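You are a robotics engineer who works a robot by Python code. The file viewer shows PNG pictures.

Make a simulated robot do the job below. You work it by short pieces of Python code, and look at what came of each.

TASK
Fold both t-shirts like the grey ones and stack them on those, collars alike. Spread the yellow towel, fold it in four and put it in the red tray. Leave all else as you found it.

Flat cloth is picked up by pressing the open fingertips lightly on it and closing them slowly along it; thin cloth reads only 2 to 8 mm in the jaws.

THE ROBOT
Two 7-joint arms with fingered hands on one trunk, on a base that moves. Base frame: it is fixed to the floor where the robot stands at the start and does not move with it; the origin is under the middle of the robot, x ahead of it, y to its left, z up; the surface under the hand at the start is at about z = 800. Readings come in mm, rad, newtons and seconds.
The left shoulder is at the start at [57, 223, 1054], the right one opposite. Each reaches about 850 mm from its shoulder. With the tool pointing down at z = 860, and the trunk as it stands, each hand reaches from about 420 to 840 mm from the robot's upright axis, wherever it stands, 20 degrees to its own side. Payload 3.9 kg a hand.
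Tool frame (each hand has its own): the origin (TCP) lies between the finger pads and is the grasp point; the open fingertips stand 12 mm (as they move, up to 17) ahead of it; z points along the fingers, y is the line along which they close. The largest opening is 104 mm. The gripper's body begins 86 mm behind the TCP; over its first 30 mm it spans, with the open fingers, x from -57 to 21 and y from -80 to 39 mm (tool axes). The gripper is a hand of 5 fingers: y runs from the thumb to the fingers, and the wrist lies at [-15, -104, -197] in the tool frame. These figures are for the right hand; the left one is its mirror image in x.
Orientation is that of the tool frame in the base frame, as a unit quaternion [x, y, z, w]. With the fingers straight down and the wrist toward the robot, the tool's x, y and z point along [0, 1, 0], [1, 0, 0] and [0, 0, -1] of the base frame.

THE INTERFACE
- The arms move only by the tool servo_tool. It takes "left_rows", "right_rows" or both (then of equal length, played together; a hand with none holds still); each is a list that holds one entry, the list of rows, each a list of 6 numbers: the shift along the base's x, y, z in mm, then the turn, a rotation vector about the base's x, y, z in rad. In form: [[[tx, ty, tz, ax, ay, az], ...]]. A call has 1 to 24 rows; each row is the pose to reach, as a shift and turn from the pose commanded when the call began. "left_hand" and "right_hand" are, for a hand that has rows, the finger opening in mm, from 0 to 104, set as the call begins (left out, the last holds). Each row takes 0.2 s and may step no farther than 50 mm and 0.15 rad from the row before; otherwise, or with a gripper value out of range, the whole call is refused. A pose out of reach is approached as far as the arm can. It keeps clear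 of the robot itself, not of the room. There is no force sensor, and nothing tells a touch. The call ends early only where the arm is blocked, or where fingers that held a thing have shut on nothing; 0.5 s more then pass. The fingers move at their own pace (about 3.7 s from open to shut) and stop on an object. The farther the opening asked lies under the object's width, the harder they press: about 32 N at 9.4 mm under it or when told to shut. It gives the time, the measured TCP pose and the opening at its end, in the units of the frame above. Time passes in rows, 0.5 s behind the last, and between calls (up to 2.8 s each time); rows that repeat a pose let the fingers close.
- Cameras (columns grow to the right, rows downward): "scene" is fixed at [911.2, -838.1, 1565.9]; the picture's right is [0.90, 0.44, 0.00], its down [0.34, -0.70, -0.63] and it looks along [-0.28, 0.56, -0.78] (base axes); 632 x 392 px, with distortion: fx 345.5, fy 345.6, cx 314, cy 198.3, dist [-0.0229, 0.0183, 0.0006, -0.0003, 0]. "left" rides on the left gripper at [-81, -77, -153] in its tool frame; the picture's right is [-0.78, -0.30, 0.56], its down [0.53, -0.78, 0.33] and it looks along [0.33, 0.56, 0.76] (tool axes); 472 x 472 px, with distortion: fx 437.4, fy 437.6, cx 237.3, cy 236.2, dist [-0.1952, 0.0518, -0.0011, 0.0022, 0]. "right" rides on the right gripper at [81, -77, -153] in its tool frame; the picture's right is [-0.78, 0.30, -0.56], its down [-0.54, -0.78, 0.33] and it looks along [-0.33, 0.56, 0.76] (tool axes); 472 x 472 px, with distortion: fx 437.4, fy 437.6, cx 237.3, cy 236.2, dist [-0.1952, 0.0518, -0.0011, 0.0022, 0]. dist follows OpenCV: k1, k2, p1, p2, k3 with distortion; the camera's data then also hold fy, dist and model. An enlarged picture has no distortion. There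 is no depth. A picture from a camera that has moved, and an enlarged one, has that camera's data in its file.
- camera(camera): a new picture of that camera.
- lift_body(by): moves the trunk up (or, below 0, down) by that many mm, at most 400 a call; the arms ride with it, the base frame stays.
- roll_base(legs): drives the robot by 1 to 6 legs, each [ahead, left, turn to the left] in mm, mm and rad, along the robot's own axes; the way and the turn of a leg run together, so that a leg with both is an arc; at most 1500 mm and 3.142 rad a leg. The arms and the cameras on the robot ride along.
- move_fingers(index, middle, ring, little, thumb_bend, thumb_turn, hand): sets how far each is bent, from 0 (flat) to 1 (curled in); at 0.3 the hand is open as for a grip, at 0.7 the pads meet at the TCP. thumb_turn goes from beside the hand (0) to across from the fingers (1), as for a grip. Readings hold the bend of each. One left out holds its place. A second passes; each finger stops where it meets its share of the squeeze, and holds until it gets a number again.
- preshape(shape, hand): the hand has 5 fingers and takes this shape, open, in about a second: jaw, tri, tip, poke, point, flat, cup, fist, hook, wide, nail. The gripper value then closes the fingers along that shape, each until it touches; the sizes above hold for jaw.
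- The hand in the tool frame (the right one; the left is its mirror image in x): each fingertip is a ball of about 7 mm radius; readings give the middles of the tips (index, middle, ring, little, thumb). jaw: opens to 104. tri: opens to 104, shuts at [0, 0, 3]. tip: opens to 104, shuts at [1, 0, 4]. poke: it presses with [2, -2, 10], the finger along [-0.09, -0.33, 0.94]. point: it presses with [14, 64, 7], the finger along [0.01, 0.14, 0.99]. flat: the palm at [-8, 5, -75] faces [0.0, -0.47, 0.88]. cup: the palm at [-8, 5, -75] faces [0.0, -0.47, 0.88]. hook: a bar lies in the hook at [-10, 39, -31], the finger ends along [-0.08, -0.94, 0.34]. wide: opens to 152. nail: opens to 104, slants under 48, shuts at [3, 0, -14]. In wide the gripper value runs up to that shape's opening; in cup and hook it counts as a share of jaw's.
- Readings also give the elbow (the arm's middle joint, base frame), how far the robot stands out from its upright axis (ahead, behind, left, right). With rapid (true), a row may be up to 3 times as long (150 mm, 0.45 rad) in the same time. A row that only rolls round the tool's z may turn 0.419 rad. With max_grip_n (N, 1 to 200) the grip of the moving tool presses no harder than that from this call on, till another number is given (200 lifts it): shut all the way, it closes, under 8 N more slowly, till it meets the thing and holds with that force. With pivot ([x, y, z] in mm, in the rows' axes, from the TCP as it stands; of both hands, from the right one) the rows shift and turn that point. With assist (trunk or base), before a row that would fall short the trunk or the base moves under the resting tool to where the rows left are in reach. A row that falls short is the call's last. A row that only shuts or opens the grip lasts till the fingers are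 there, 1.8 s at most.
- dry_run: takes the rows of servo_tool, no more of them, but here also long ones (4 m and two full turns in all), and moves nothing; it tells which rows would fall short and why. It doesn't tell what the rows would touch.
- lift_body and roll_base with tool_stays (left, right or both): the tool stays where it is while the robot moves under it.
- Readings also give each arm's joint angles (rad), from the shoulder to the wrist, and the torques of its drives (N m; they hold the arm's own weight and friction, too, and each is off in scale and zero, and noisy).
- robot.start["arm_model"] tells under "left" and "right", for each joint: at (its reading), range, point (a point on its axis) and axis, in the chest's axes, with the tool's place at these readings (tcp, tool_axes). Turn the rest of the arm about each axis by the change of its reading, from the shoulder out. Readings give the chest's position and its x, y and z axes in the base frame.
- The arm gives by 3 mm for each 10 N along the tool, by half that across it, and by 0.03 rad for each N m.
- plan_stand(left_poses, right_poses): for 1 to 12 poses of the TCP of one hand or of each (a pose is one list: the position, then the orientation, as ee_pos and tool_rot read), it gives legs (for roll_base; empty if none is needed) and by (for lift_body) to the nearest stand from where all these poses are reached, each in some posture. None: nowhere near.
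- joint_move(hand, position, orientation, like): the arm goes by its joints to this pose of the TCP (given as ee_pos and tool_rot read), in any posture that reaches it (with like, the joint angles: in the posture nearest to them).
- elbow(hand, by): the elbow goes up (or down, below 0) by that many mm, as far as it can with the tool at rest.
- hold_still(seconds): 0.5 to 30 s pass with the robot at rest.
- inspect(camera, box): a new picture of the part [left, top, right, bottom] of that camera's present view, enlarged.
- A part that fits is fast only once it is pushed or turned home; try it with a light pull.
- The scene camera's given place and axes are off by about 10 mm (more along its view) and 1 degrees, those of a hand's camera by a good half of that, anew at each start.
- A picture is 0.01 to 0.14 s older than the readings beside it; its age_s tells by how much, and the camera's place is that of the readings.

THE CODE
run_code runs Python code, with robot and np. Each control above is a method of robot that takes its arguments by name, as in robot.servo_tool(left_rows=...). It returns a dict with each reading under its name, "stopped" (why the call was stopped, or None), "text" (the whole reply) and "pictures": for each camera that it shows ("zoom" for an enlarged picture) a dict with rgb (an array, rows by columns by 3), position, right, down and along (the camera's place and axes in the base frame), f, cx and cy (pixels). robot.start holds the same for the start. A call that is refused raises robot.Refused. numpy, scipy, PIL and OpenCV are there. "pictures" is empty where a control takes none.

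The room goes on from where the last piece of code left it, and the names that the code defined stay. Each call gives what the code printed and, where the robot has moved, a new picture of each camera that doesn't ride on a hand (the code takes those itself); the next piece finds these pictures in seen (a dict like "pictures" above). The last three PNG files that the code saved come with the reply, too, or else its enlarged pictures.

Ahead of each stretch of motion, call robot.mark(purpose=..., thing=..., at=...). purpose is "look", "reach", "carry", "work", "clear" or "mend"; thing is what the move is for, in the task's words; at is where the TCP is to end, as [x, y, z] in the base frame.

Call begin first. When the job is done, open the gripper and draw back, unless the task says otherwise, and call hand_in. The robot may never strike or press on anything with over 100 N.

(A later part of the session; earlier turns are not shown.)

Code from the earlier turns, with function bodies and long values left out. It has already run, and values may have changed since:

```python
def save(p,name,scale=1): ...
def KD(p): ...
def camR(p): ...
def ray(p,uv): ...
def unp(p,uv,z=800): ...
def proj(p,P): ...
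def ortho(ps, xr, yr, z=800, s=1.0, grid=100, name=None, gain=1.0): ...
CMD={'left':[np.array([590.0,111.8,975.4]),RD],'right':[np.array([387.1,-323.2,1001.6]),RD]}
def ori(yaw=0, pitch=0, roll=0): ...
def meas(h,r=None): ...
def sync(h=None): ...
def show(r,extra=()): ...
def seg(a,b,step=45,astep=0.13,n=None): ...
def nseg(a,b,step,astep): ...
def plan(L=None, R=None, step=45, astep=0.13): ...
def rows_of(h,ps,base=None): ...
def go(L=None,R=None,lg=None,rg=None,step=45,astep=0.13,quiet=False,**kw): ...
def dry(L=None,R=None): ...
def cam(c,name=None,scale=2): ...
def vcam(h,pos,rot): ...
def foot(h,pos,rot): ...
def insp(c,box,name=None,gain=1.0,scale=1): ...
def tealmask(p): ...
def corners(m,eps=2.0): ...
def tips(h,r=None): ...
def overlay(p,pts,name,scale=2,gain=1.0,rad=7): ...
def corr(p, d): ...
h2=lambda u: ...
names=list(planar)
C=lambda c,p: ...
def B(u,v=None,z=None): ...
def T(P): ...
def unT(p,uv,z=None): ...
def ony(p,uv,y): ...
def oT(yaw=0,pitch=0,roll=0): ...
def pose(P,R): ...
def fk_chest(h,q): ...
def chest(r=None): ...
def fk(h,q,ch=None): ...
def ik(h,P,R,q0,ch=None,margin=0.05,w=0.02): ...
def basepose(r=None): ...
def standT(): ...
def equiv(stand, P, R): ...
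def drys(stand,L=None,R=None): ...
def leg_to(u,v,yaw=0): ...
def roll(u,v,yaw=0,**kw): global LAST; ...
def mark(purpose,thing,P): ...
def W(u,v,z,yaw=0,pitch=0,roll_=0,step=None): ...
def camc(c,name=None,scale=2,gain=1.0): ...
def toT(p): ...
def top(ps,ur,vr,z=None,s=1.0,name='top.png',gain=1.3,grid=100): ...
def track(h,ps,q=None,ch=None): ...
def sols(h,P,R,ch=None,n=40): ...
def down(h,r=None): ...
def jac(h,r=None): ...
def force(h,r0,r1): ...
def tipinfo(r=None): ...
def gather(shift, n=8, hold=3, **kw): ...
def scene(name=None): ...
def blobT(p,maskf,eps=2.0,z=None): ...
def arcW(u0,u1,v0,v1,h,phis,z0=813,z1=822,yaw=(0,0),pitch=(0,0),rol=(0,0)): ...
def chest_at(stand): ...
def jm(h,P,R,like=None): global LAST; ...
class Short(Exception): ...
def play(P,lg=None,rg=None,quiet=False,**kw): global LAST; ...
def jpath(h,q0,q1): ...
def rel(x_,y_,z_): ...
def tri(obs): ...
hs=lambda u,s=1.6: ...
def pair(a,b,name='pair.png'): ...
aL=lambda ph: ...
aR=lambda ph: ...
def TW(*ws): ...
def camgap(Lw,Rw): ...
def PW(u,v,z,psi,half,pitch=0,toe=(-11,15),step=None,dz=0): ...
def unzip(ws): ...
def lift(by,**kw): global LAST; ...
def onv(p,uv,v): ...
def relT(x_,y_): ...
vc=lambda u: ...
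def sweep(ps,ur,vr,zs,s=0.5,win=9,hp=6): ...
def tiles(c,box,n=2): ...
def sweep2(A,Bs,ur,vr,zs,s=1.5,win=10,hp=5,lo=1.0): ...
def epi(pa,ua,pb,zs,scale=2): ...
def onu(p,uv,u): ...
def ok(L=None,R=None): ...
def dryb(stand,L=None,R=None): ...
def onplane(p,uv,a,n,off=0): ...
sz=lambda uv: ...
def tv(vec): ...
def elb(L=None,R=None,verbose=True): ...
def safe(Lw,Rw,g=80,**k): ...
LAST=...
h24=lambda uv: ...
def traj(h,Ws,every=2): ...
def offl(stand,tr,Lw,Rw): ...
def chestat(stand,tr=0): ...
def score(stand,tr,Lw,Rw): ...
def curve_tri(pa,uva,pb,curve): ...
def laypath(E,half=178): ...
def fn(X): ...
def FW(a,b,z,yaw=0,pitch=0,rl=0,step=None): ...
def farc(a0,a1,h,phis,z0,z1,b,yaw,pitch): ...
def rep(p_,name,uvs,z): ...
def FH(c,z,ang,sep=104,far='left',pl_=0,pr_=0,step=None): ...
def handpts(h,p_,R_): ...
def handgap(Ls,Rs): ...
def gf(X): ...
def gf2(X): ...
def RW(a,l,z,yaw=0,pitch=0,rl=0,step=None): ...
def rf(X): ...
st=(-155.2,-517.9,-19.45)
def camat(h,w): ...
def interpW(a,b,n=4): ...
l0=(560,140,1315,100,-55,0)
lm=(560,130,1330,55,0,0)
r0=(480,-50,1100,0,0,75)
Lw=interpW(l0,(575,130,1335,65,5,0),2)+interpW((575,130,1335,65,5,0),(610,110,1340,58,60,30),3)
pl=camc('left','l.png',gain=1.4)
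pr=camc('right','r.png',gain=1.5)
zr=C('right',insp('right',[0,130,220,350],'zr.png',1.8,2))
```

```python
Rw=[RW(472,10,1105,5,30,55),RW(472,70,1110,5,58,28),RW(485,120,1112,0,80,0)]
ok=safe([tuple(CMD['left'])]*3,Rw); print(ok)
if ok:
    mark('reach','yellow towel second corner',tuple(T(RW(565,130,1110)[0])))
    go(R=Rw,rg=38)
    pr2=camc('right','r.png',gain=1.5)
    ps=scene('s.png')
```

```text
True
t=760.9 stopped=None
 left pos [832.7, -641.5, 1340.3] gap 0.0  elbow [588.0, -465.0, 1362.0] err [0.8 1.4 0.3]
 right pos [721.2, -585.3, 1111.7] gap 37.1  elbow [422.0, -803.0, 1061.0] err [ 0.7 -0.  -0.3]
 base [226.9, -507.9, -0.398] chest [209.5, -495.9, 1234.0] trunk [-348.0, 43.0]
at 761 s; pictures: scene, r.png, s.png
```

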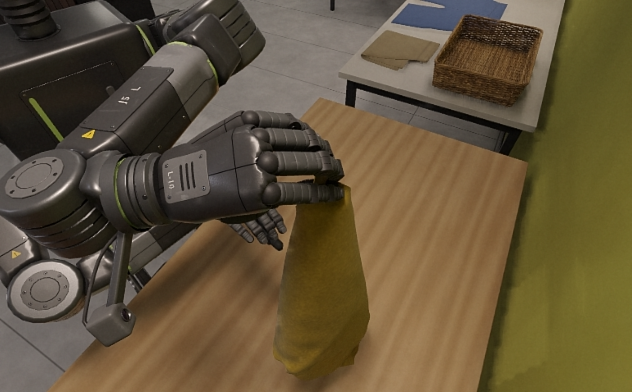

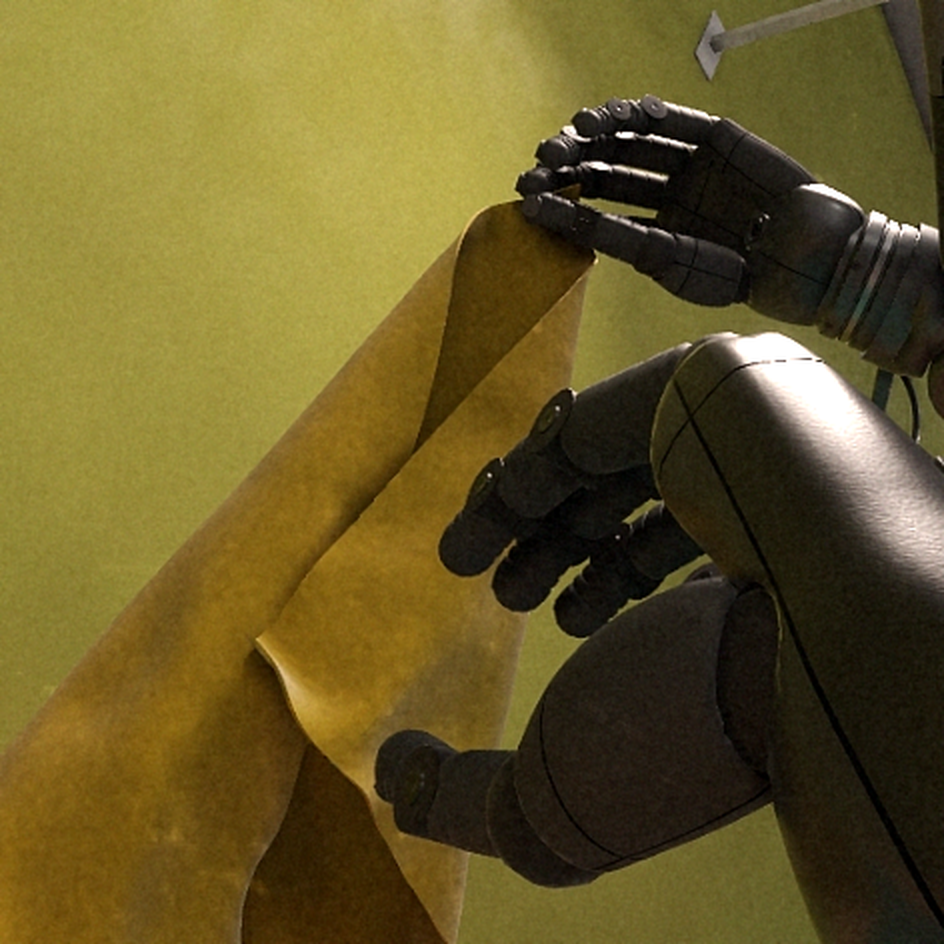

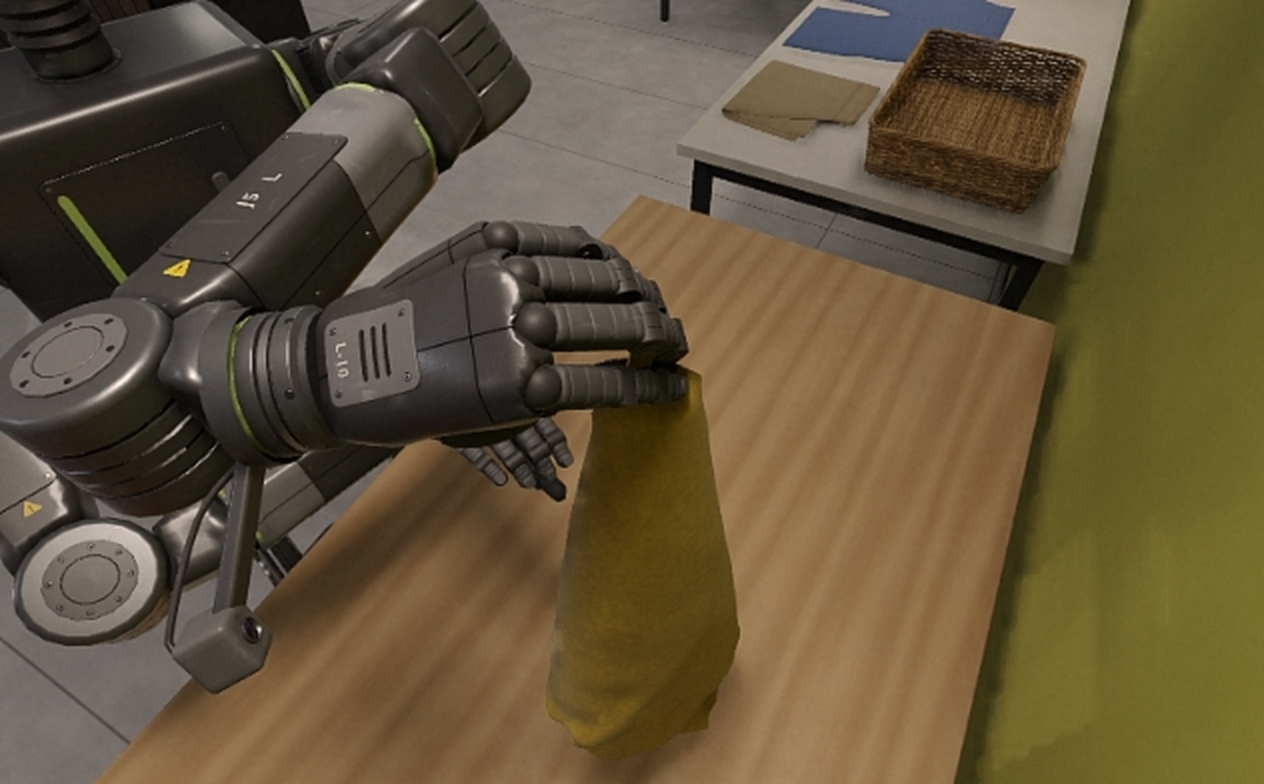

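```python
zr2=C('right',insp('right',[90,280,230,420],'zr2.png',1.8,2))
r=tri([(zr,h2((396,511))),(pr2,h2((256,640)))]); print(r[1],rf(r[0]))
cur=[(256,640),(275,670),(290,700),(310,740),(345,775),(370,800),(400,870),(450,940)]
for uv in [(425,532),(460,555),(530,585),(580,594),(680,560),(815,513)]:
    try:
        q=curve_tri(zr,uv,pr2,cur); print(uv,q, rf(q[0]) if isinstance(q,tuple) else '')
    except Exception as e: print(e)
```

```text
[1.5, 1.5] [ 558.6  145.  1104.6]
(425, 532) (array([ 415.9, -570.8, 1100.3]), [0.0, 0.0]) [ 556.1  140.3 1100.3]
(460, 555) (array([ 410.2, -577.3, 1094.4]), [0.1, 0.1]) [ 552.9  132.3 1094.4]
(530, 585) (array([ 402.4, -590. , 1084.4]), [0.1, 0.1]) [ 549.8  117.7 1084.4]
(580, 594) (array([ 397. , -601.6, 1080.2]), [0.1, 0.1]) [ 548.6  105.  1080.2]
(680, 560) (array([ 399.5, -622.5, 1073.3]), [0.3, 0.3]) [ 557.9   86.1 1073.3]
(815, 513) (array([ 407.3, -646.8, 1063.2]), [0.5, 0.5]) [ 573.3   65.8 1063.2]
at 761 s; pictures: zr2.png
```

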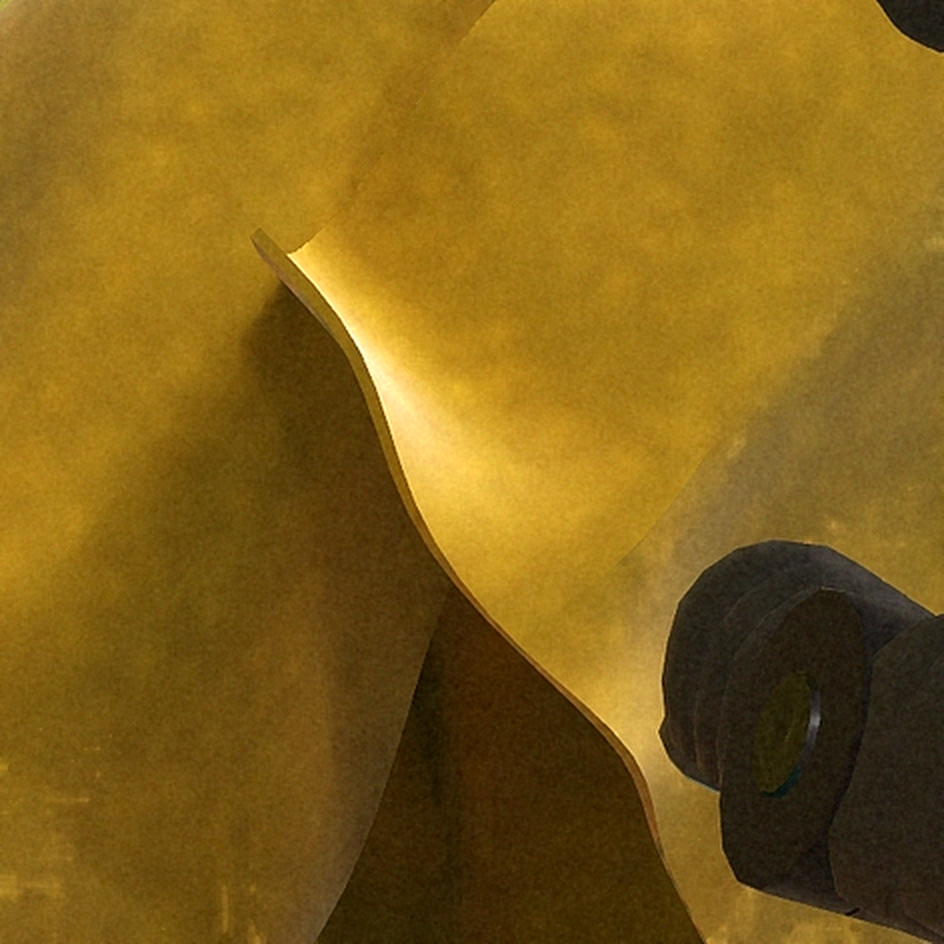

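```python
r=tri([(zr,h2((436,447))),(zr2,h2((291,255)))]); print(r[1],rf(r[0]))
r=tri([(zr,h2((396,511))),(zr2,h2((255,235)))]); print(r[1],rf(r[0]))
for yaw,pitch,rl in [(-20,90,20),(-25,90,15),(-30,85,10),(-20,100,20),(-15,90,20)]:
    d=np.array([np.cos(np.radians(yaw)),np.sin(np.radians(yaw))])
    Rw=[RW(570-48*d[0],127-48*d[1],1100,yaw,pitch,rl),RW(570,127,1100,yaw,pitch,rl,30)]
    print(yaw,pitch,rl,score(st,170,[tuple(CMD['left'])]*2,Rw),safe([tuple(CMD['left'])]*2,Rw))
```

```text
[0.8, 0.8] [ 573.7  141.1 1106.8]
[0.7, 0.7] [ 559.8  148.1 1104.5]
Traceback (most recent call last):
  File "code292", line 6, in <module>
    print(yaw,pitch,rl,score(st,170,[tuple(CMD['left'])]*2,Rw),safe([tuple(CMD['left'])]*2,Rw))
                                                               ~~~~^^^^^^^^^^^^^^^^^^^^^^^^^^^
  File "code133", line 5, in safe
    return _safe0(Lw,Rw,g,**k)
  File "code49", line 6, in safe
    return ok(Lw,Rw,**k)
TypeError: 'bool' object is not callable
at 761 s; pictures: none, as the robot has not moved
```

```python
import types,dis
G=globals()
used={}
for k,v in list(G.items()):
    if isinstance(v,types.FunctionType):
        def names(co):
            s=set(i.argval for i in dis.get_instructions(co) if i.opname=='LOAD_GLOBAL')
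            for c in co.co_consts:
                if isinstance(c,types.CodeType): s|=names(c)
            return s
        for n_ in names(v.__code__): used.setdefault(n_,[]).append(k)
for n_ in ['ok','cur','d','r','st','row','P','w','s','c','q','f_','z','p','pos','yaw','pitch','rl','l0','lm','r0','t0','time','nm','uv','a','b','Bp','Bt','rw','obs','e','Ws','Lw','Rw','G','k','v']:
    if n_ in used: print(n_,used[n_])
def ok(L=None,R=None,**k):
    kw={}
    for h,Ws in (('left',L),('right',R)):
        if Ws is None: continue
        p0,R0=CMD[h][0],CMD[h][1]
        kw[h+'_rows']=[[ list(map(float,np.r_[w[0]-p0,(w[1]*R0.inv()).as_rotvec()])) for w in Ws]]
    rr=robot.dry_run(**kw)
    globals()['DRY']=rr
    return rr['text']
print(ok([tuple(CMD['left'])]*2,Rw))
```

```text
ok ['_safe0']
right hand would fall short: row 1, 2 (row 1: the arm would meet the robot's body; short by 12.0 mm and 0.14 rad; the last pose is in reach with the trunk moved by -150.0 mm; with assist the robot looks for a place from which the rows are in reach)
left fingertips at the last pose, as now bent (base frame): [[838.0, -645.0, 1336.0], [831.0, -632.0, 1345.0], [818.0, -623.0, 1354.0], [805.0, -621.0, 1368.0], [830.0, -639.0, 1339.0]]
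right fingertips at the last pose, as now bent (base frame): [[802.0, -617.0, 1127.0], [792.0, -628.0, 1121.0], [778.0, -638.0, 1116.0], [759.0, -640.0, 1113.0], [811.0, -606.0, 1075.0]]
at 761 s; pictures: scene
```

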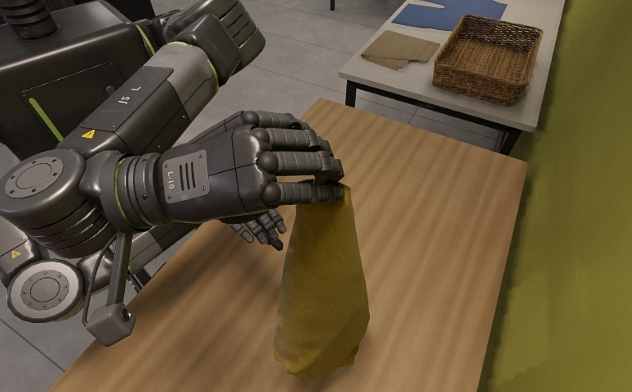

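```python
def ok(L=None,R=None,verbose=True,**k):
    kw={}
    for h,Ws in (('left',L),('right',R)):
        if Ws is None: continue
        p0,R0=CMD[h][0],CMD[h][1]
        kw[h+'_rows']=[[ list(map(float,np.r_[w[0]-p0,(w[1]*R0.inv()).as_rotvec()])) for w in Ws]]
    rr=robot.dry_run(**kw)
    globals()['DRY']=rr
    bad=[ln for ln in rr['text'].split('\n') if 'fall short' in ln and 'would fall short' in ln]
    if bad and verbose: print('   ',[b_[:170] for b_ in bad])
    return not bad
for da,dl in [(0,0),(50,0),(40,-50),(80,-40)]:
  for yaw,pitch,rl in [(-8,85,15),(-15,75,10),(-20,85,15),(-30,80,10),(-40,80,10)]:
    d=np.array([np.cos(np.radians(yaw)),np.sin(np.radians(yaw))])
    Rw=[RW(570+da-40*d[0],127+dl-40*d[1],1100,yaw,pitch,rl),RW(570+da,127+dl,1100,yaw,pitch,rl,30)]
    Lw=[RW(610+da,110+dl,1340,58,60,30)]*2
    o=ok(Lw,Rw,verbose=False)
    print(da,dl,yaw,pitch,rl,o,'' if o else [ln[:120] for ln in DRY['text'].split('\n') if 'fall short' in ln])
print(DRY['text'][:300])
```

```text
0 0 -8 85 15 True 
0 0 -15 75 10 True 
0 0 -20 85 15 False ["right hand would fall short: row 1, 2 (row 1: the arm would meet the robot's body; short by 10.0 mm and 0.07 rad; the la"]
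0 0 -30 80 10 False ["right hand would fall short: row 1, 2 (row 1: the arm would meet the robot's body; short by 20.0 mm and 0.192 rad; no cl"]
0 0 -40 80 10 False ["right hand would fall short: row 1, 2 (row 1: the arm would meet the robot's body; short by 30.0 mm and 0.332 rad; no cl"]
50 0 -8 85 15 True 
50 0 -15 75 10 True 
50 0 -20 85 15 False ["right hand would fall short: row 1, 2 (row 1: the arm would meet the robot's body; short by 23.0 mm and 0.105 rad; the l"]
50 0 -30 80 10 False ["right hand would fall short: row 1, 2 (row 1: the arm would meet the robot's body; short by 38.0 mm and 0.209 rad; no cl"]
50 0 -40 80 10 False ["right hand would fall short: row 1, 2 (row 1: the arm would meet the robot's body; short by 54.0 mm and 0.349 rad; no cl"]
40 -50 -8 85 15 True 
40 -50 -15 75 10 True 
40 -50 -20 85 15 True 
40 -50 -30 80 10 False ["right hand would fall short: row 1, 2 (row 1: the arm would meet the robot's body; short by 9.0 mm and 0.052 rad; the la"]
40 -50 -40 80 10 False ["right hand would fall short: row 1, 2 (row 1: the arm would meet the robot's body; short by 31.0 mm and 0.227 rad; the l"]
80 -40 -8 85 15 False ['left hand would fall short: row 1, 2 (row 1: joint 2 at its end (1 is at the shoulder); short by 25.0 mm and 0.0 rad; no']
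80 -40 -15 75 10 False ['left hand would fall short: row 1, 2 (row 1: joint 2 at its end (1 is at the shoulder); short by 25.0 mm and 0.0 rad; no']
80 -40 -20 85 15 False ['left hand would fall short: row 1, 2 (row 1: joint 2 at its end (1 is at the shoulder); short by 24.0 mm and 0.0 rad; no', "right hand would fall short: row 1, 2 (row 1: the arm would meet the robot's body; short by 7.0 mm and 0.017 rad; the la"]
80 -40 -30 80 10 False ['left hand would fall short: row 1, 2 (row 1: joint 2 at its end (1 is at the shoulder); short by 24.0 mm and 0.0 rad; no', "right hand would fall short: row 1, 2 (row 1: the arm would meet the robot's body; short by 29.0 mm and 0.122 rad; the l"]
80 -40 -40 80 10 False ['left hand would fall short: row 1, 2 (row 1: joint 2 at its end (1 is at the shoulder); short by 25.0 mm and 0.0 rad; no', "right hand would fall short: row 1, 2 (row 1: the arm would meet the robot's body; short by 53.0 mm and 0.279 rad; no cl"]
left hand would fall short: row 1, 2 (row 1: joint 2 at its end (1 is at the shoulder); short by 25.0 mm and 0.0 rad; no clear posture reaches the last pose from here; it does with the base 100.0 mm ahead and 0.0 to the left; it does with the tool turned by [-0.052, -0.244, -0.471] rad about the bas
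at 761 s; pictures: scene
```

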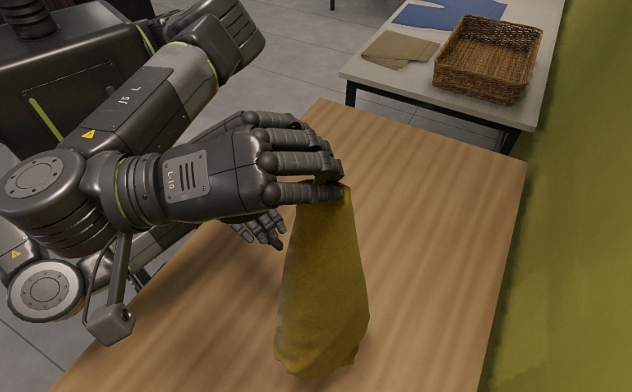

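```python
best=None
for yaw,pitch,rl in [(-14,90,15),(-12,90,15),(-10,90,15),(-8,90,15),(-5,90,15)]:
    d=np.array([np.cos(np.radians(yaw)),np.sin(np.radians(yaw))])
    Rw=[RW(568-45*d[0],130-45*d[1],1100,yaw,pitch,rl),RW(568,130,1100,yaw,pitch,rl,25)]
    if ok([tuple(CMD['left'])]*2,Rw,verbose=False) and best is None: best=(yaw,pitch,rl,Rw)
print(best[:3])
Rw=best[3]
if safe([tuple(CMD['left'])]*2,Rw):
    go(R=Rw)
    pr3=camc('right','r.png',gain=1.5)
    zr3=C('right',insp('right',[140,230,300,420],'zr2.png',1.8,2))
```

```text
(-12, 90, 15)
t=762.5 stopped=None
 left pos [833.1, -641.2, 1340.4] gap 0.0  elbow [588.0, -465.0, 1363.0] err [1.2 1.7 0.4]
 right pos [802.3, -607.9, 1100.0] gap 37.1  elbow [437.0, -695.0, 1065.0] err [1.4 0.3 0. ]
 base [226.9, -507.9, -0.398] chest [210.2, -495.6, 1234.8] trunk [-348.0, 43.0]
at 763 s; pictures: scene, r.png, zr2.png
```

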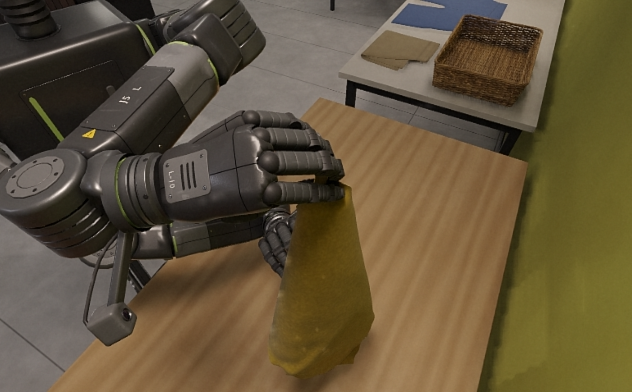

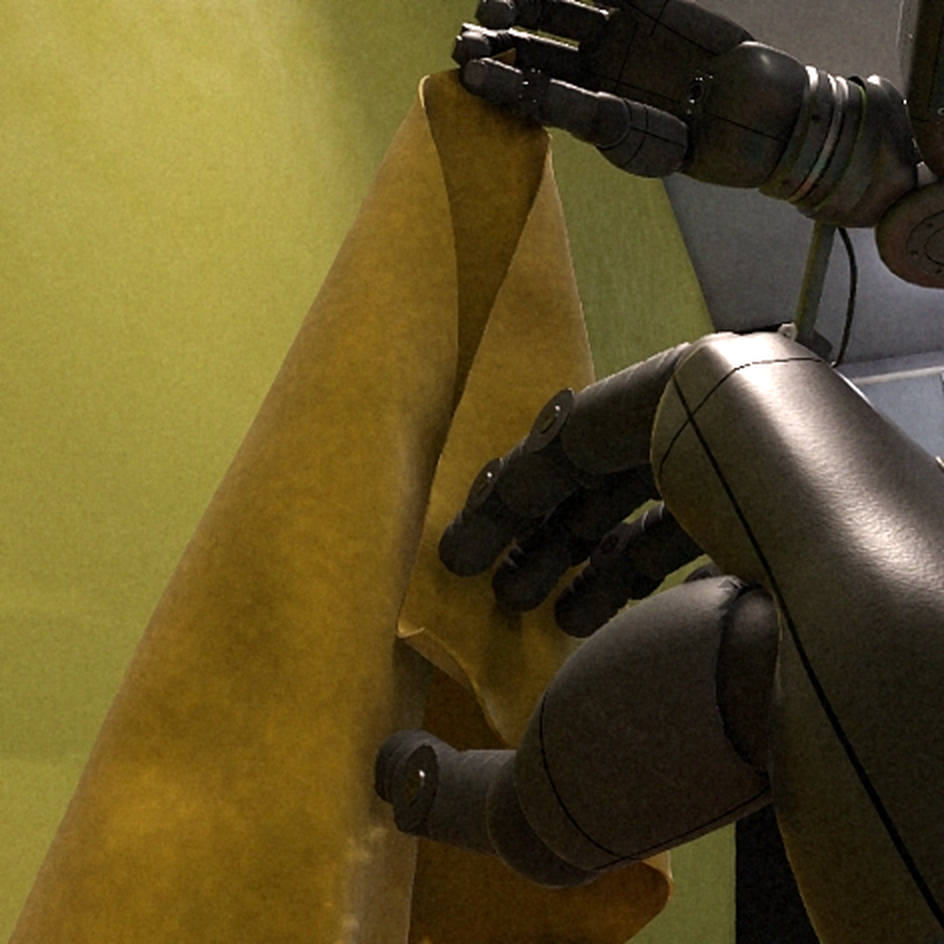

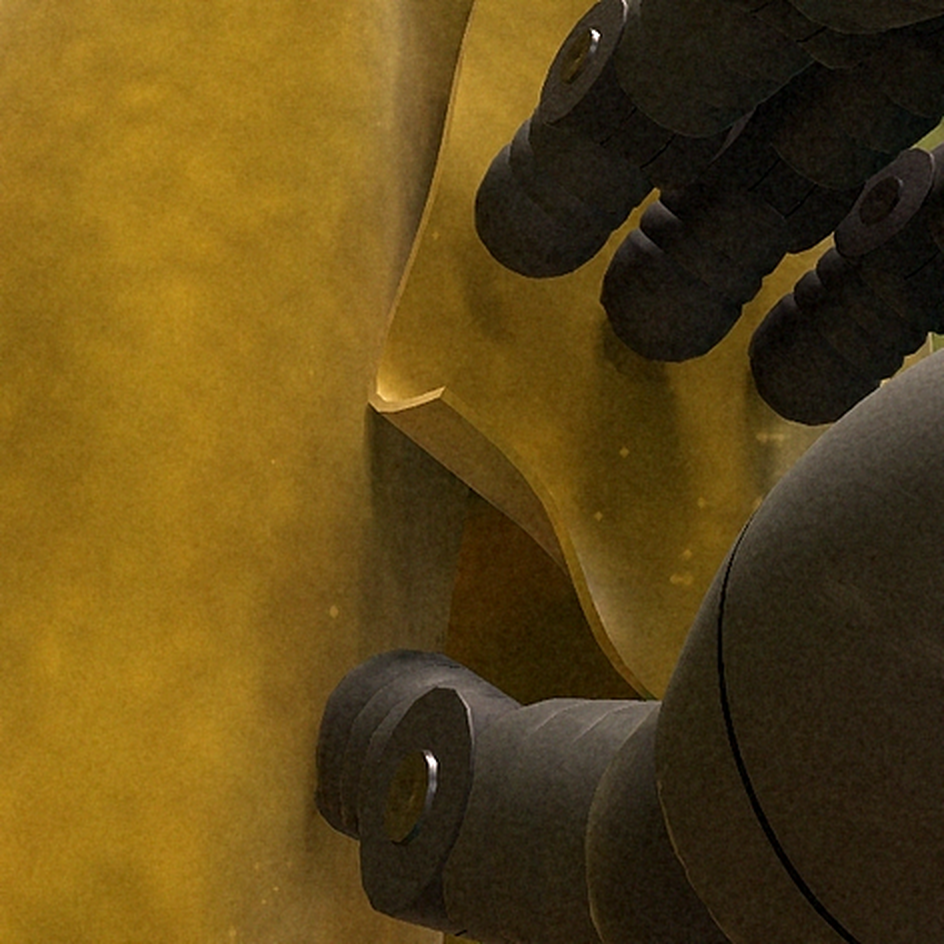

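```python
def raytool(h,p,uv,vals,ax=1):
    o=np.array(p['position'],float); X=B(*unT(p,uv,p['position'][2]+50).ravel()); X2=B(*unT(p,uv,p['position'][2]-50).ravel())
    dvec=X-o
    if dvec@np.array(p['along'])<0: dvec=-dvec
    Rm=CMD[h][1]; ot=Rm.inv().apply(o-CMD[h][0]); dt=Rm.inv().apply(dvec)
    return [np.round(ot+dt*(v_-ot[ax])/dt[ax],1).tolist() for v_ in vals]
print('tcp',2*proj(zr3,CMD['right'][0]))
for nm,uv in {'tip':(443,390),'ABbend':(374,402),'AD1':(520,465),'AD2':(575,570),'AD3':(640,690)}.items():
    print(nm,raytool('right',zr3,h2(uv),[-8,-4,0,4,8,12]))
Rm=CMD['right'][1]
for nm,p_ in {'tip':(559.8,148.1,1104.5),'AB':(573.7,141.1,1106.8),'AD1':(553,132.3,1094.4),'AD2':(549.8,117.7,1084.4)}.items():
    print(nm,np.round(Rm.inv().apply(RW(*p_)[0]-CMD['right'][0]),1))
```

```text
tcp [[543.69 448.15]]
tip [[18.9, -8.0, -16.3], [15.2, -4.0, -7.9], [11.4, 0.0, 0.5], [7.7, 4.0, 8.9], [3.9, 8.0, 17.2], [0.2, 12.0, 25.6]]
ABbend [[20.5, -8.0, -7.5], [16.8, -4.0, 1.4], [13.2, 0.0, 10.3], [9.5, 4.0, 19.2], [5.9, 8.0, 28.1], [2.2, 12.0, 37.0]]
AD1 [[7.7, -8.0, -11.6], [3.3, -4.0, -3.0], [-1.1, 0.0, 5.7], [-5.5, 4.0, 14.4], [-9.9, 8.0, 23.0], [-14.3, 12.0, 31.7]]
AD2 [[-7.9, -8.0, 1.6], [-13.3, -4.0, 11.1], [-18.6, 0.0, 20.5], [-23.9, 4.0, 30.0], [-29.3, 8.0, 39.4], [-34.6, 12.0, 48.8]]
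AD3 [[-29.6, -8.0, 19.7], [-36.2, -4.0, 30.2], [-42.8, 0.0, 40.7], [-49.4, 4.0, 51.2], [-56.0, 8.0, 61.7], [-62.6, 12.0, 72.2]]
tip [ 16.6   0.2 -11.8]
AB [13.4  3.5  3.3]
AD1 [ -2.3  -5.2 -15.2]
AD2 [-19.3 -11.  -15.2]
at 763 s; pictures: none, as the robot has not moved
```

```python
for yaw,pitch,rl in [(-12,120,10),(-8,120,10),(-4,120,10),(0,120,10),(-8,110,10),(-4,110,5),(-10,120,0),(-15,120,-10),(-5,130,0),(-12,130,-10)]:
    Rw=[RW(570,128,1108,yaw,pitch,rl)]
    o=ok([tuple(CMD['left'])],Rw,verbose=False)
    m=Rw[0][1].as_matrix()
    e=elb([tuple(CMD['left'])],Rw,verbose=False)
    wr=rf(T(Rw[0][0]+Rw[0][1].apply([-15,-104,-197]))); cm=rf(T(Rw[0][0]+Rw[0][1].apply([81,-77,-153])))
    yv=rf(T(Rw[0][0]+m[:,1]*100))-rf(T(Rw[0][0])); zv=rf(T(Rw[0][0]+m[:,2]*100))-rf(T(Rw[0][0]))
    print(yaw,pitch,rl,o,e['right'][:2],np.round(wr),np.round(cm),'y',np.round(yv),'z',np.round(zv))
```

```text
-12 120 10 False (1050, 1053) [458. 170. 920.] [500. 250. 981.] y [-52.  -4.  85.] z [ 83. -26.  49.]
-8 120 10 False (1049, 1054) [455. 162. 920.] [492. 245. 981.] y [-52.  -8.  85.] z [ 85. -21.  49.]
-4 120 10 False (1047, 1053) [453. 154. 920.] [484. 239. 981.] y [-51. -12.  85.] z [ 86. -15.  49.]
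0 120 10 False (1047, 1051) [451. 146. 920.] [476. 233. 981.] y [-50. -15.  85.] z [87. -9. 49.]
-8 110 10 False (1049, 1054) [424. 163. 943.] [468. 245. 999.] y [-36. -11.  92.] z [ 92. -19.  34.]
-4 110 5 True (1064, 1068) [421. 138. 942.] [459. 228. 991.] y [-35.  -6.  94.] z [ 94. -10.  34.]
-10 120 0 False (1048, 1053) [451. 134. 919.] [492. 224. 965.] y [-49.   9.  87.] z [ 85. -15.  50.]
-15 120 -10 True (1065, 1070) [443. 113. 925.] [493. 205. 953.] y [-44.  28.  85.] z [ 86. -14.  49.]
-5 130 0 False (1048, 1056) [485. 120. 902.] [510. 215. 951.] y [-64.   6.  77.] z [76. -7. 64.]
-12 130 -10 False (1055, 1060) [477.  96. 907.] [515. 193. 939.] y [-60.  26.  75.] z [77. -5. 63.]
at 764 s; pictures: scene
```

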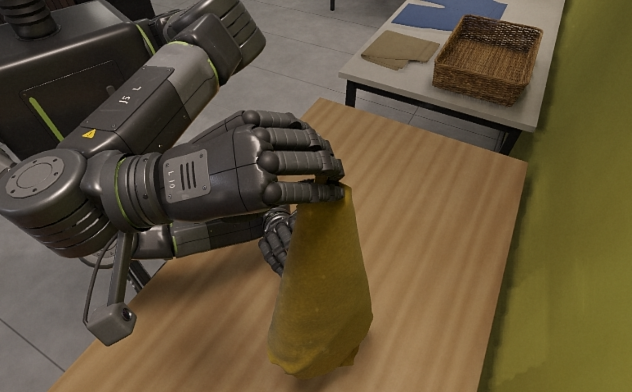

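```python
Rw=[RW(569,131,1107,-15,119,-10)]
if safe([tuple(CMD['left'])],Rw):
    go(R=Rw,astep=0.1)
    pr3=camc('right','r.png',gain=1.5)
    zr3=C('right',insp('right',[140,230,300,420],'zr2.png',1.8,2))
```

```text
t=767.0 stopped=None
 left pos [832.9, -641.2, 1340.3] gap 0.0  elbow [588.0, -465.0, 1362.0] err [1.  1.7 0.3]
 right pos [802.5, -607.6, 1107.3] gap 37.1  elbow [435.0, -698.0, 1059.0] err [0.3 0.1 0.3]
 base [226.9, -507.9, -0.398] chest [210.0, -495.7, 1233.2] trunk [-348.0, 43.0]
at 768 s; pictures: scene, r.png, zr2.png
```

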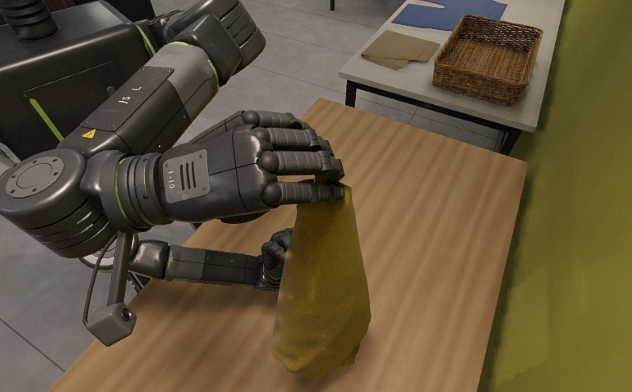

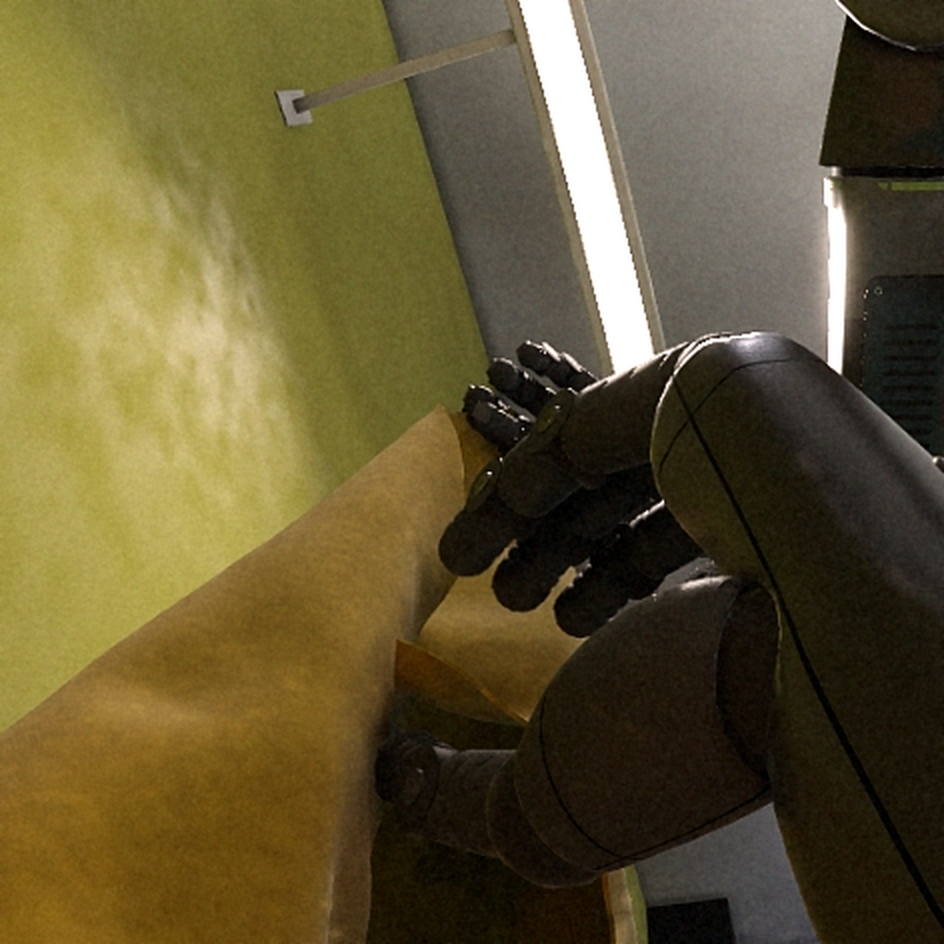

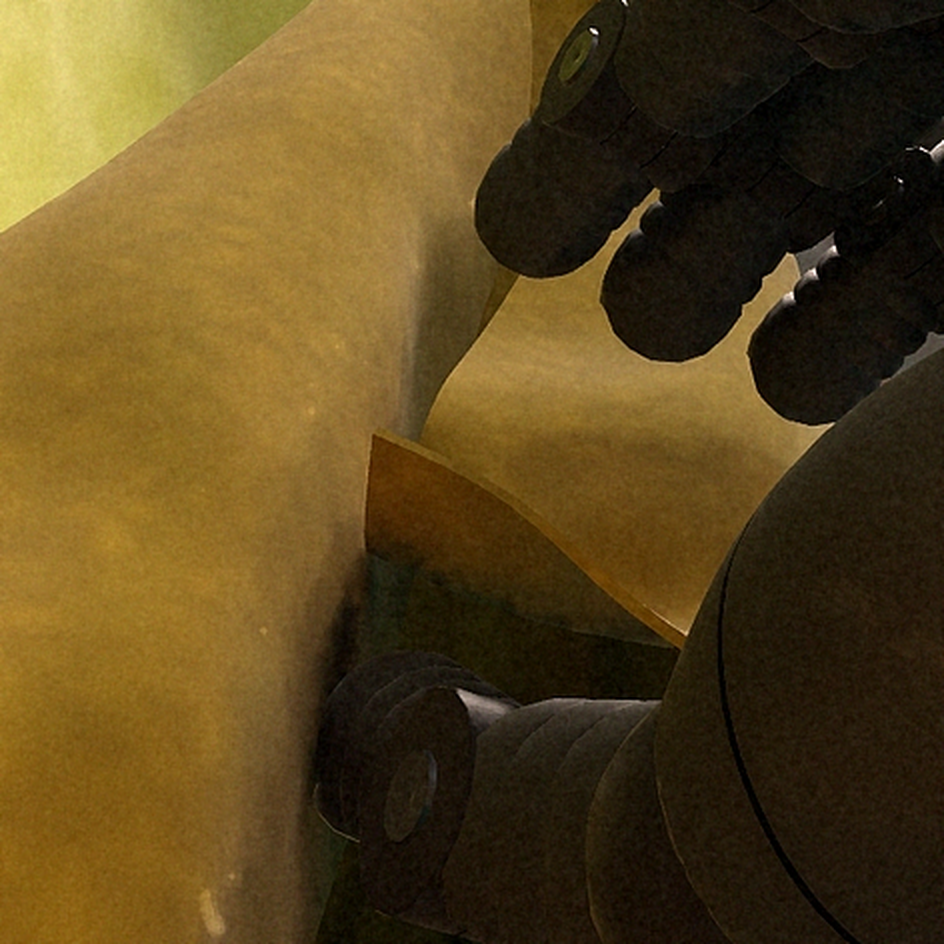

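```python
print('tip',raytool('right',zr3,h2((373,432)),[-8,-4,0,4,8,12]))
play({'right':[tuple(CMD['right'])]*9},None,0)
tipinfo()
pr3=camc('right','r.png',gain=1.7)
zr3=C('right',insp('right',[140,230,300,420],'zr2.png',2.2,2))
```

```text
tip [[17.4, -8.0, -4.1], [13.6, -4.0, 5.0], [9.8, 0.0, 14.1], [6.0, 4.0, 23.3], [2.2, 8.0, 32.4], [-1.6, 12.0, 41.5]]
t=771.1 stopped=None
 left pos [833.0, -641.1, 1340.4] gap 0.0  elbow [588.0, -465.0, 1362.0] err [1.1 1.8 0.4]
 right pos [802.6, -607.6, 1107.3] gap 0.0  elbow [435.0, -698.0, 1059.0] err [0.4 0.1 0.3]
 base [226.9, -507.9, -0.398] chest [210.1, -495.7, 1233.2] trunk [-348.0, 43.0]
left tcp [ 457.6 -615.4 1340.4] tips z [1329.5 1338.1 1346.9 1362.7 1331.7] bend [0.71, 0.71, 0.72, 0.72, 0.7, 1.0] gap 0.0 tq [17.69, 2.34, 4.14, -3.45, -1.22, 0.09, 0.02]
right tcp [ 425.3 -583.7 1107.3] tips z [1103.4 1107.5 1104.8 1104.6 1098.1] bend [0.69, 0.71, 0.71, 0.72, 0.7, 1.0] gap 0.0 tq [15.23, -6.71, 2.27, 1.22, -0.21, -0.52, 0.0]
at 771 s; pictures: scene, r.png, zr2.png
```

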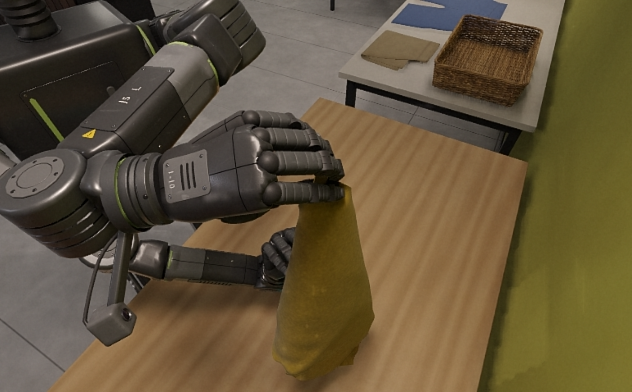

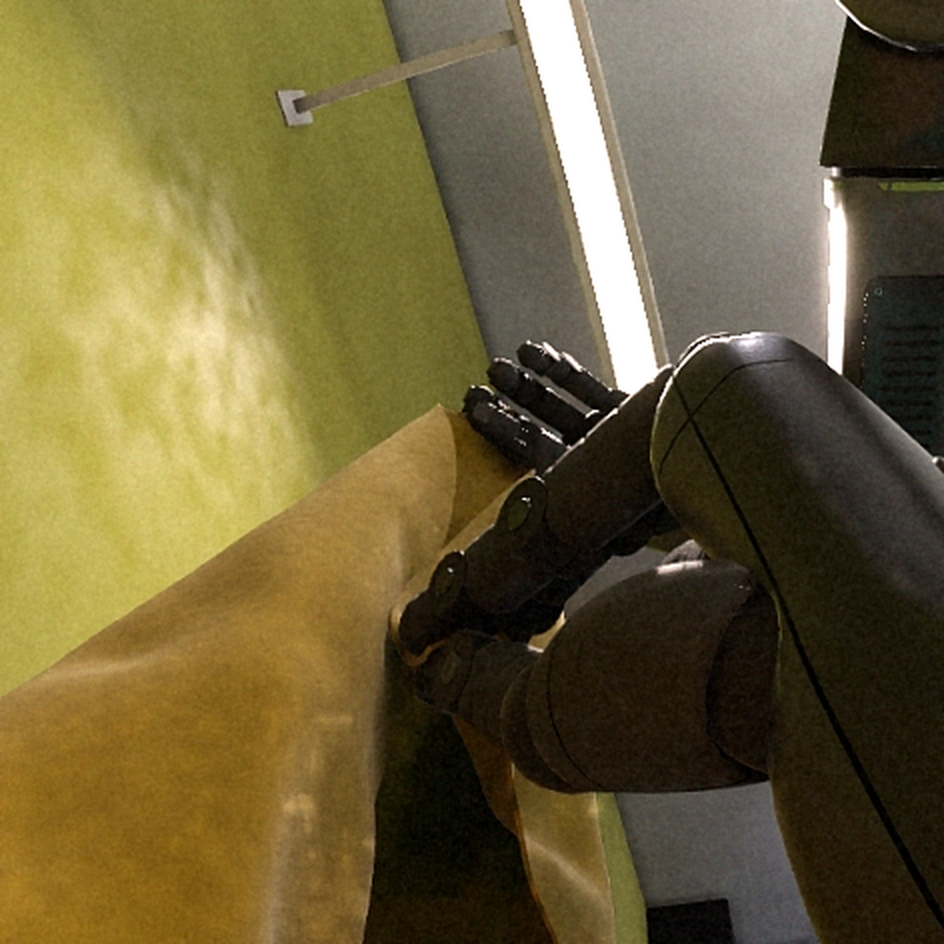

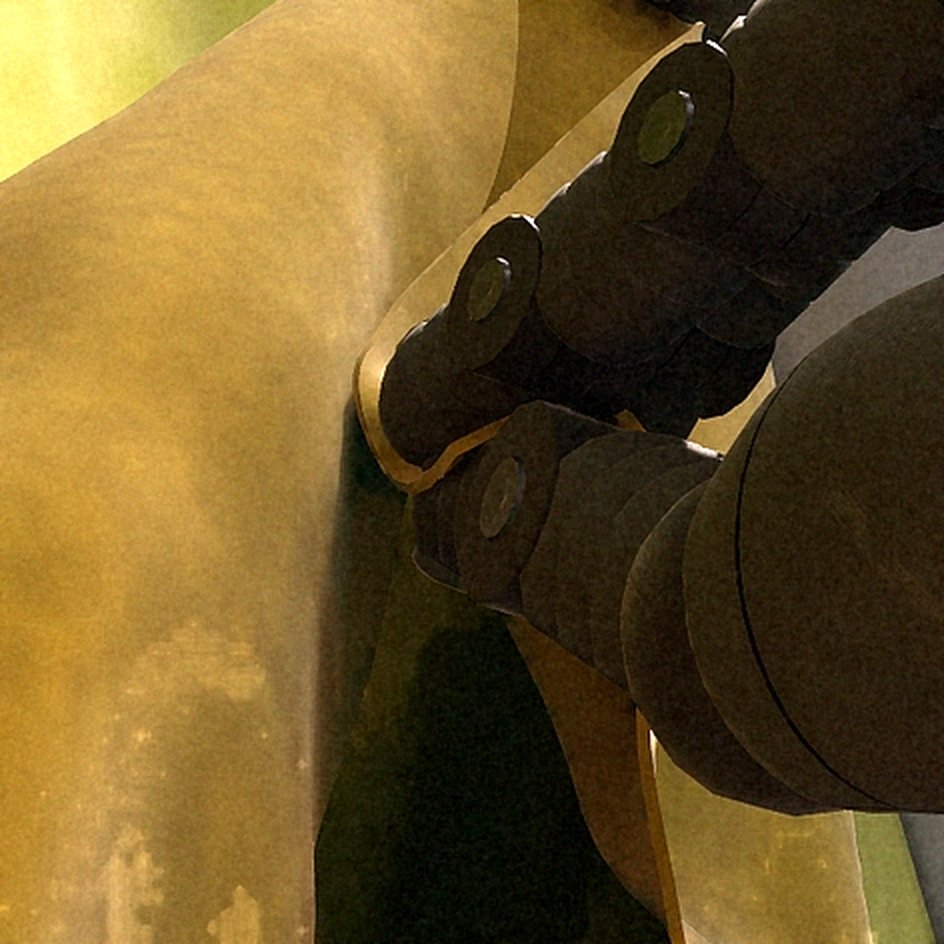

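```python
for nm,uv in {'tip':(415,487),'AD1':(460,447),'AD2':(503,422),'AD3':(622,412),'AD4':(642,430)}.items():
    print(nm,raytool('right',zr3,h2(uv),[-4,-2,0,2,4]))
ft=np.array(LAST['right_fingertips']); print(np.round(ft,1))
if np.abs(ft).max()>200: print(np.round(CMD['right'][1].inv().apply(ft-np.array(LAST['right_ee_pos'])),1))
zr4=C('right',insp('right',[185,290,275,360],'zr2.png',3.0,2))
```

```text
tip [[5.2, -4.0, 11.0], [3.0, -2.0, 15.7], [0.9, 0.0, 20.5], [-1.2, 2.0, 25.2], [-3.4, 4.0, 29.9]]
AD1 [[8.2, -4.0, -1.7], [6.1, -2.0, 2.7], [4.1, 0.0, 7.1], [2.0, 2.0, 11.4], [-0.1, 4.0, 15.8]]
AD2 [[9.3, -4.0, -10.4], [7.2, -2.0, -6.3], [5.2, 0.0, -2.2], [3.2, 2.0, 2.0], [1.2, 4.0, 6.1]]
AD3 [[5.7, -4.0, -23.3], [3.6, -2.0, -19.5], [1.5, 0.0, -15.7], [-0.7, 2.0, -12.0], [-2.8, 4.0, -8.2]]
AD4 [[2.9, -4.0, -22.5], [0.8, -2.0, -18.7], [-1.4, 0.0, -14.9], [-3.6, 2.0, -11.1], [-5.8, 4.0, -7.3]]
[[  8.3   3.2   3.7]
 [ -7.8   4.3   4.5]
 [-28.2  -1.    1. ]
 [-43.5   2.7 -11.7]
 [ -0.1  -4.3   3.1]]
at 771 s; pictures: zr2.png
```

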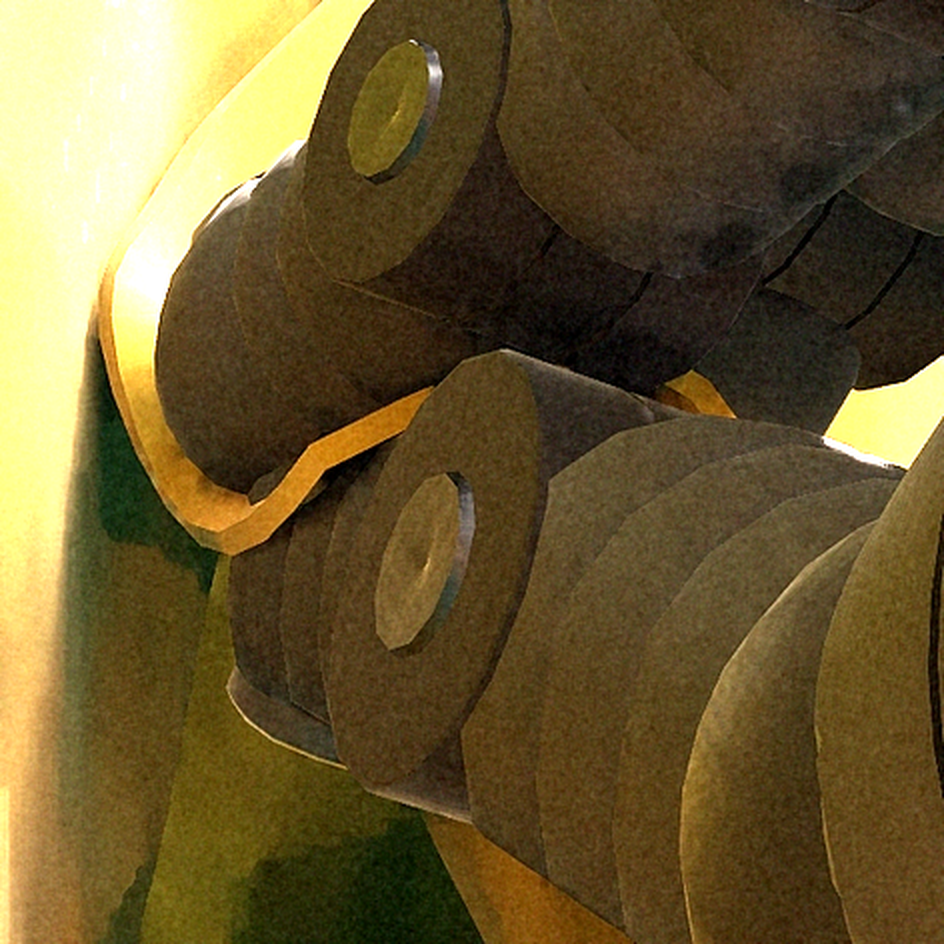

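```python
Lw=[RW(615,122,1325,38,55,22),RW(625,135,1305,14,46,14),RW(630,120,1275,0,40,8)]
Rw=[RW(535,95,1135,-10,95,0),RW(500,15,1185,5,65,15),RW(490,-65,1275,18,35,30)]
print([round(np.linalg.norm(a[0]-b[0])) for a,b in zip(Lw,Rw)])
print(safe(Lw,Rw), camgap(Lw,Rw))
try:
    print(handgap(Lw,Rw))
except Exception as e: print(e)
print(score(st,170,Lw,Rw))
```

```text
[208, 211, 232]
True [391, 225, 185]
[124, 58, 73]
(np.float64(0.09), 1097)
at 771 s; pictures: scene
```

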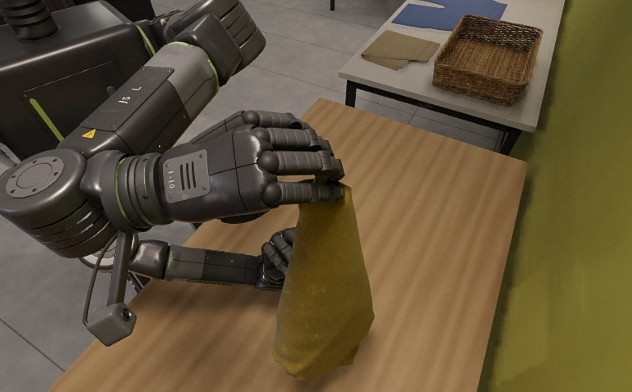

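```python
Rw=[RW(535,92,1135,-10,95,0),RW(500,-3,1182,5,65,15),RW(490,-65,1275,18,35,30)]
print(handgap(Lw,Rw))
if safe(Lw,Rw):
    mark('work','yellow towel',tuple(T(Rw[-1][0])))
    go(L=Lw,R=Rw,step=35,astep=0.12)
    tipinfo()
    pr=camc('right','r.png',gain=1.3)
    pl=camc('left','l.png',gain=1.4)
    ps=scene('s.png')
```

```text
[124, 64, 73]
t=775.8 stopped=None
 left pos [854.7, -641.4, 1275.0] gap 0.0  elbow [648.0, -260.0, 1306.0] err [0.5 0.1 0. ]
 right pos [653.8, -758.0, 1274.3] gap 0.0  elbow [338.0, -967.0, 1126.0] err [ 0.4 -0.2 -0.7]
 base [226.9, -507.9, -0.398] chest [209.3, -496.1, 1234.3] trunk [-348.0, 43.0]
left tcp [ 479.3 -614.4 1275. ] tips z [1265.  1267.2 1271.2 1284.9 1264.6] bend [0.71, 0.71, 0.72, 0.72, 0.7, 1.0] gap 0.0 tq [15.84, -0.98, 7.48, -2.03, -1.19, 0.32, 0.07]
right tcp [ 285.6 -742.6 1274.3] tips z [1270.3 1260.8 1252.1 1255.4 1265.2] bend [0.68, 0.71, 0.71, 0.72, 0.7, 1.0] gap 0.0 tq [13.57, 0.49, 4.38, 0.05, -0.52, 0.88, -0.04]
at 777 s; pictures: scene, r.png, l.png, s.png
```

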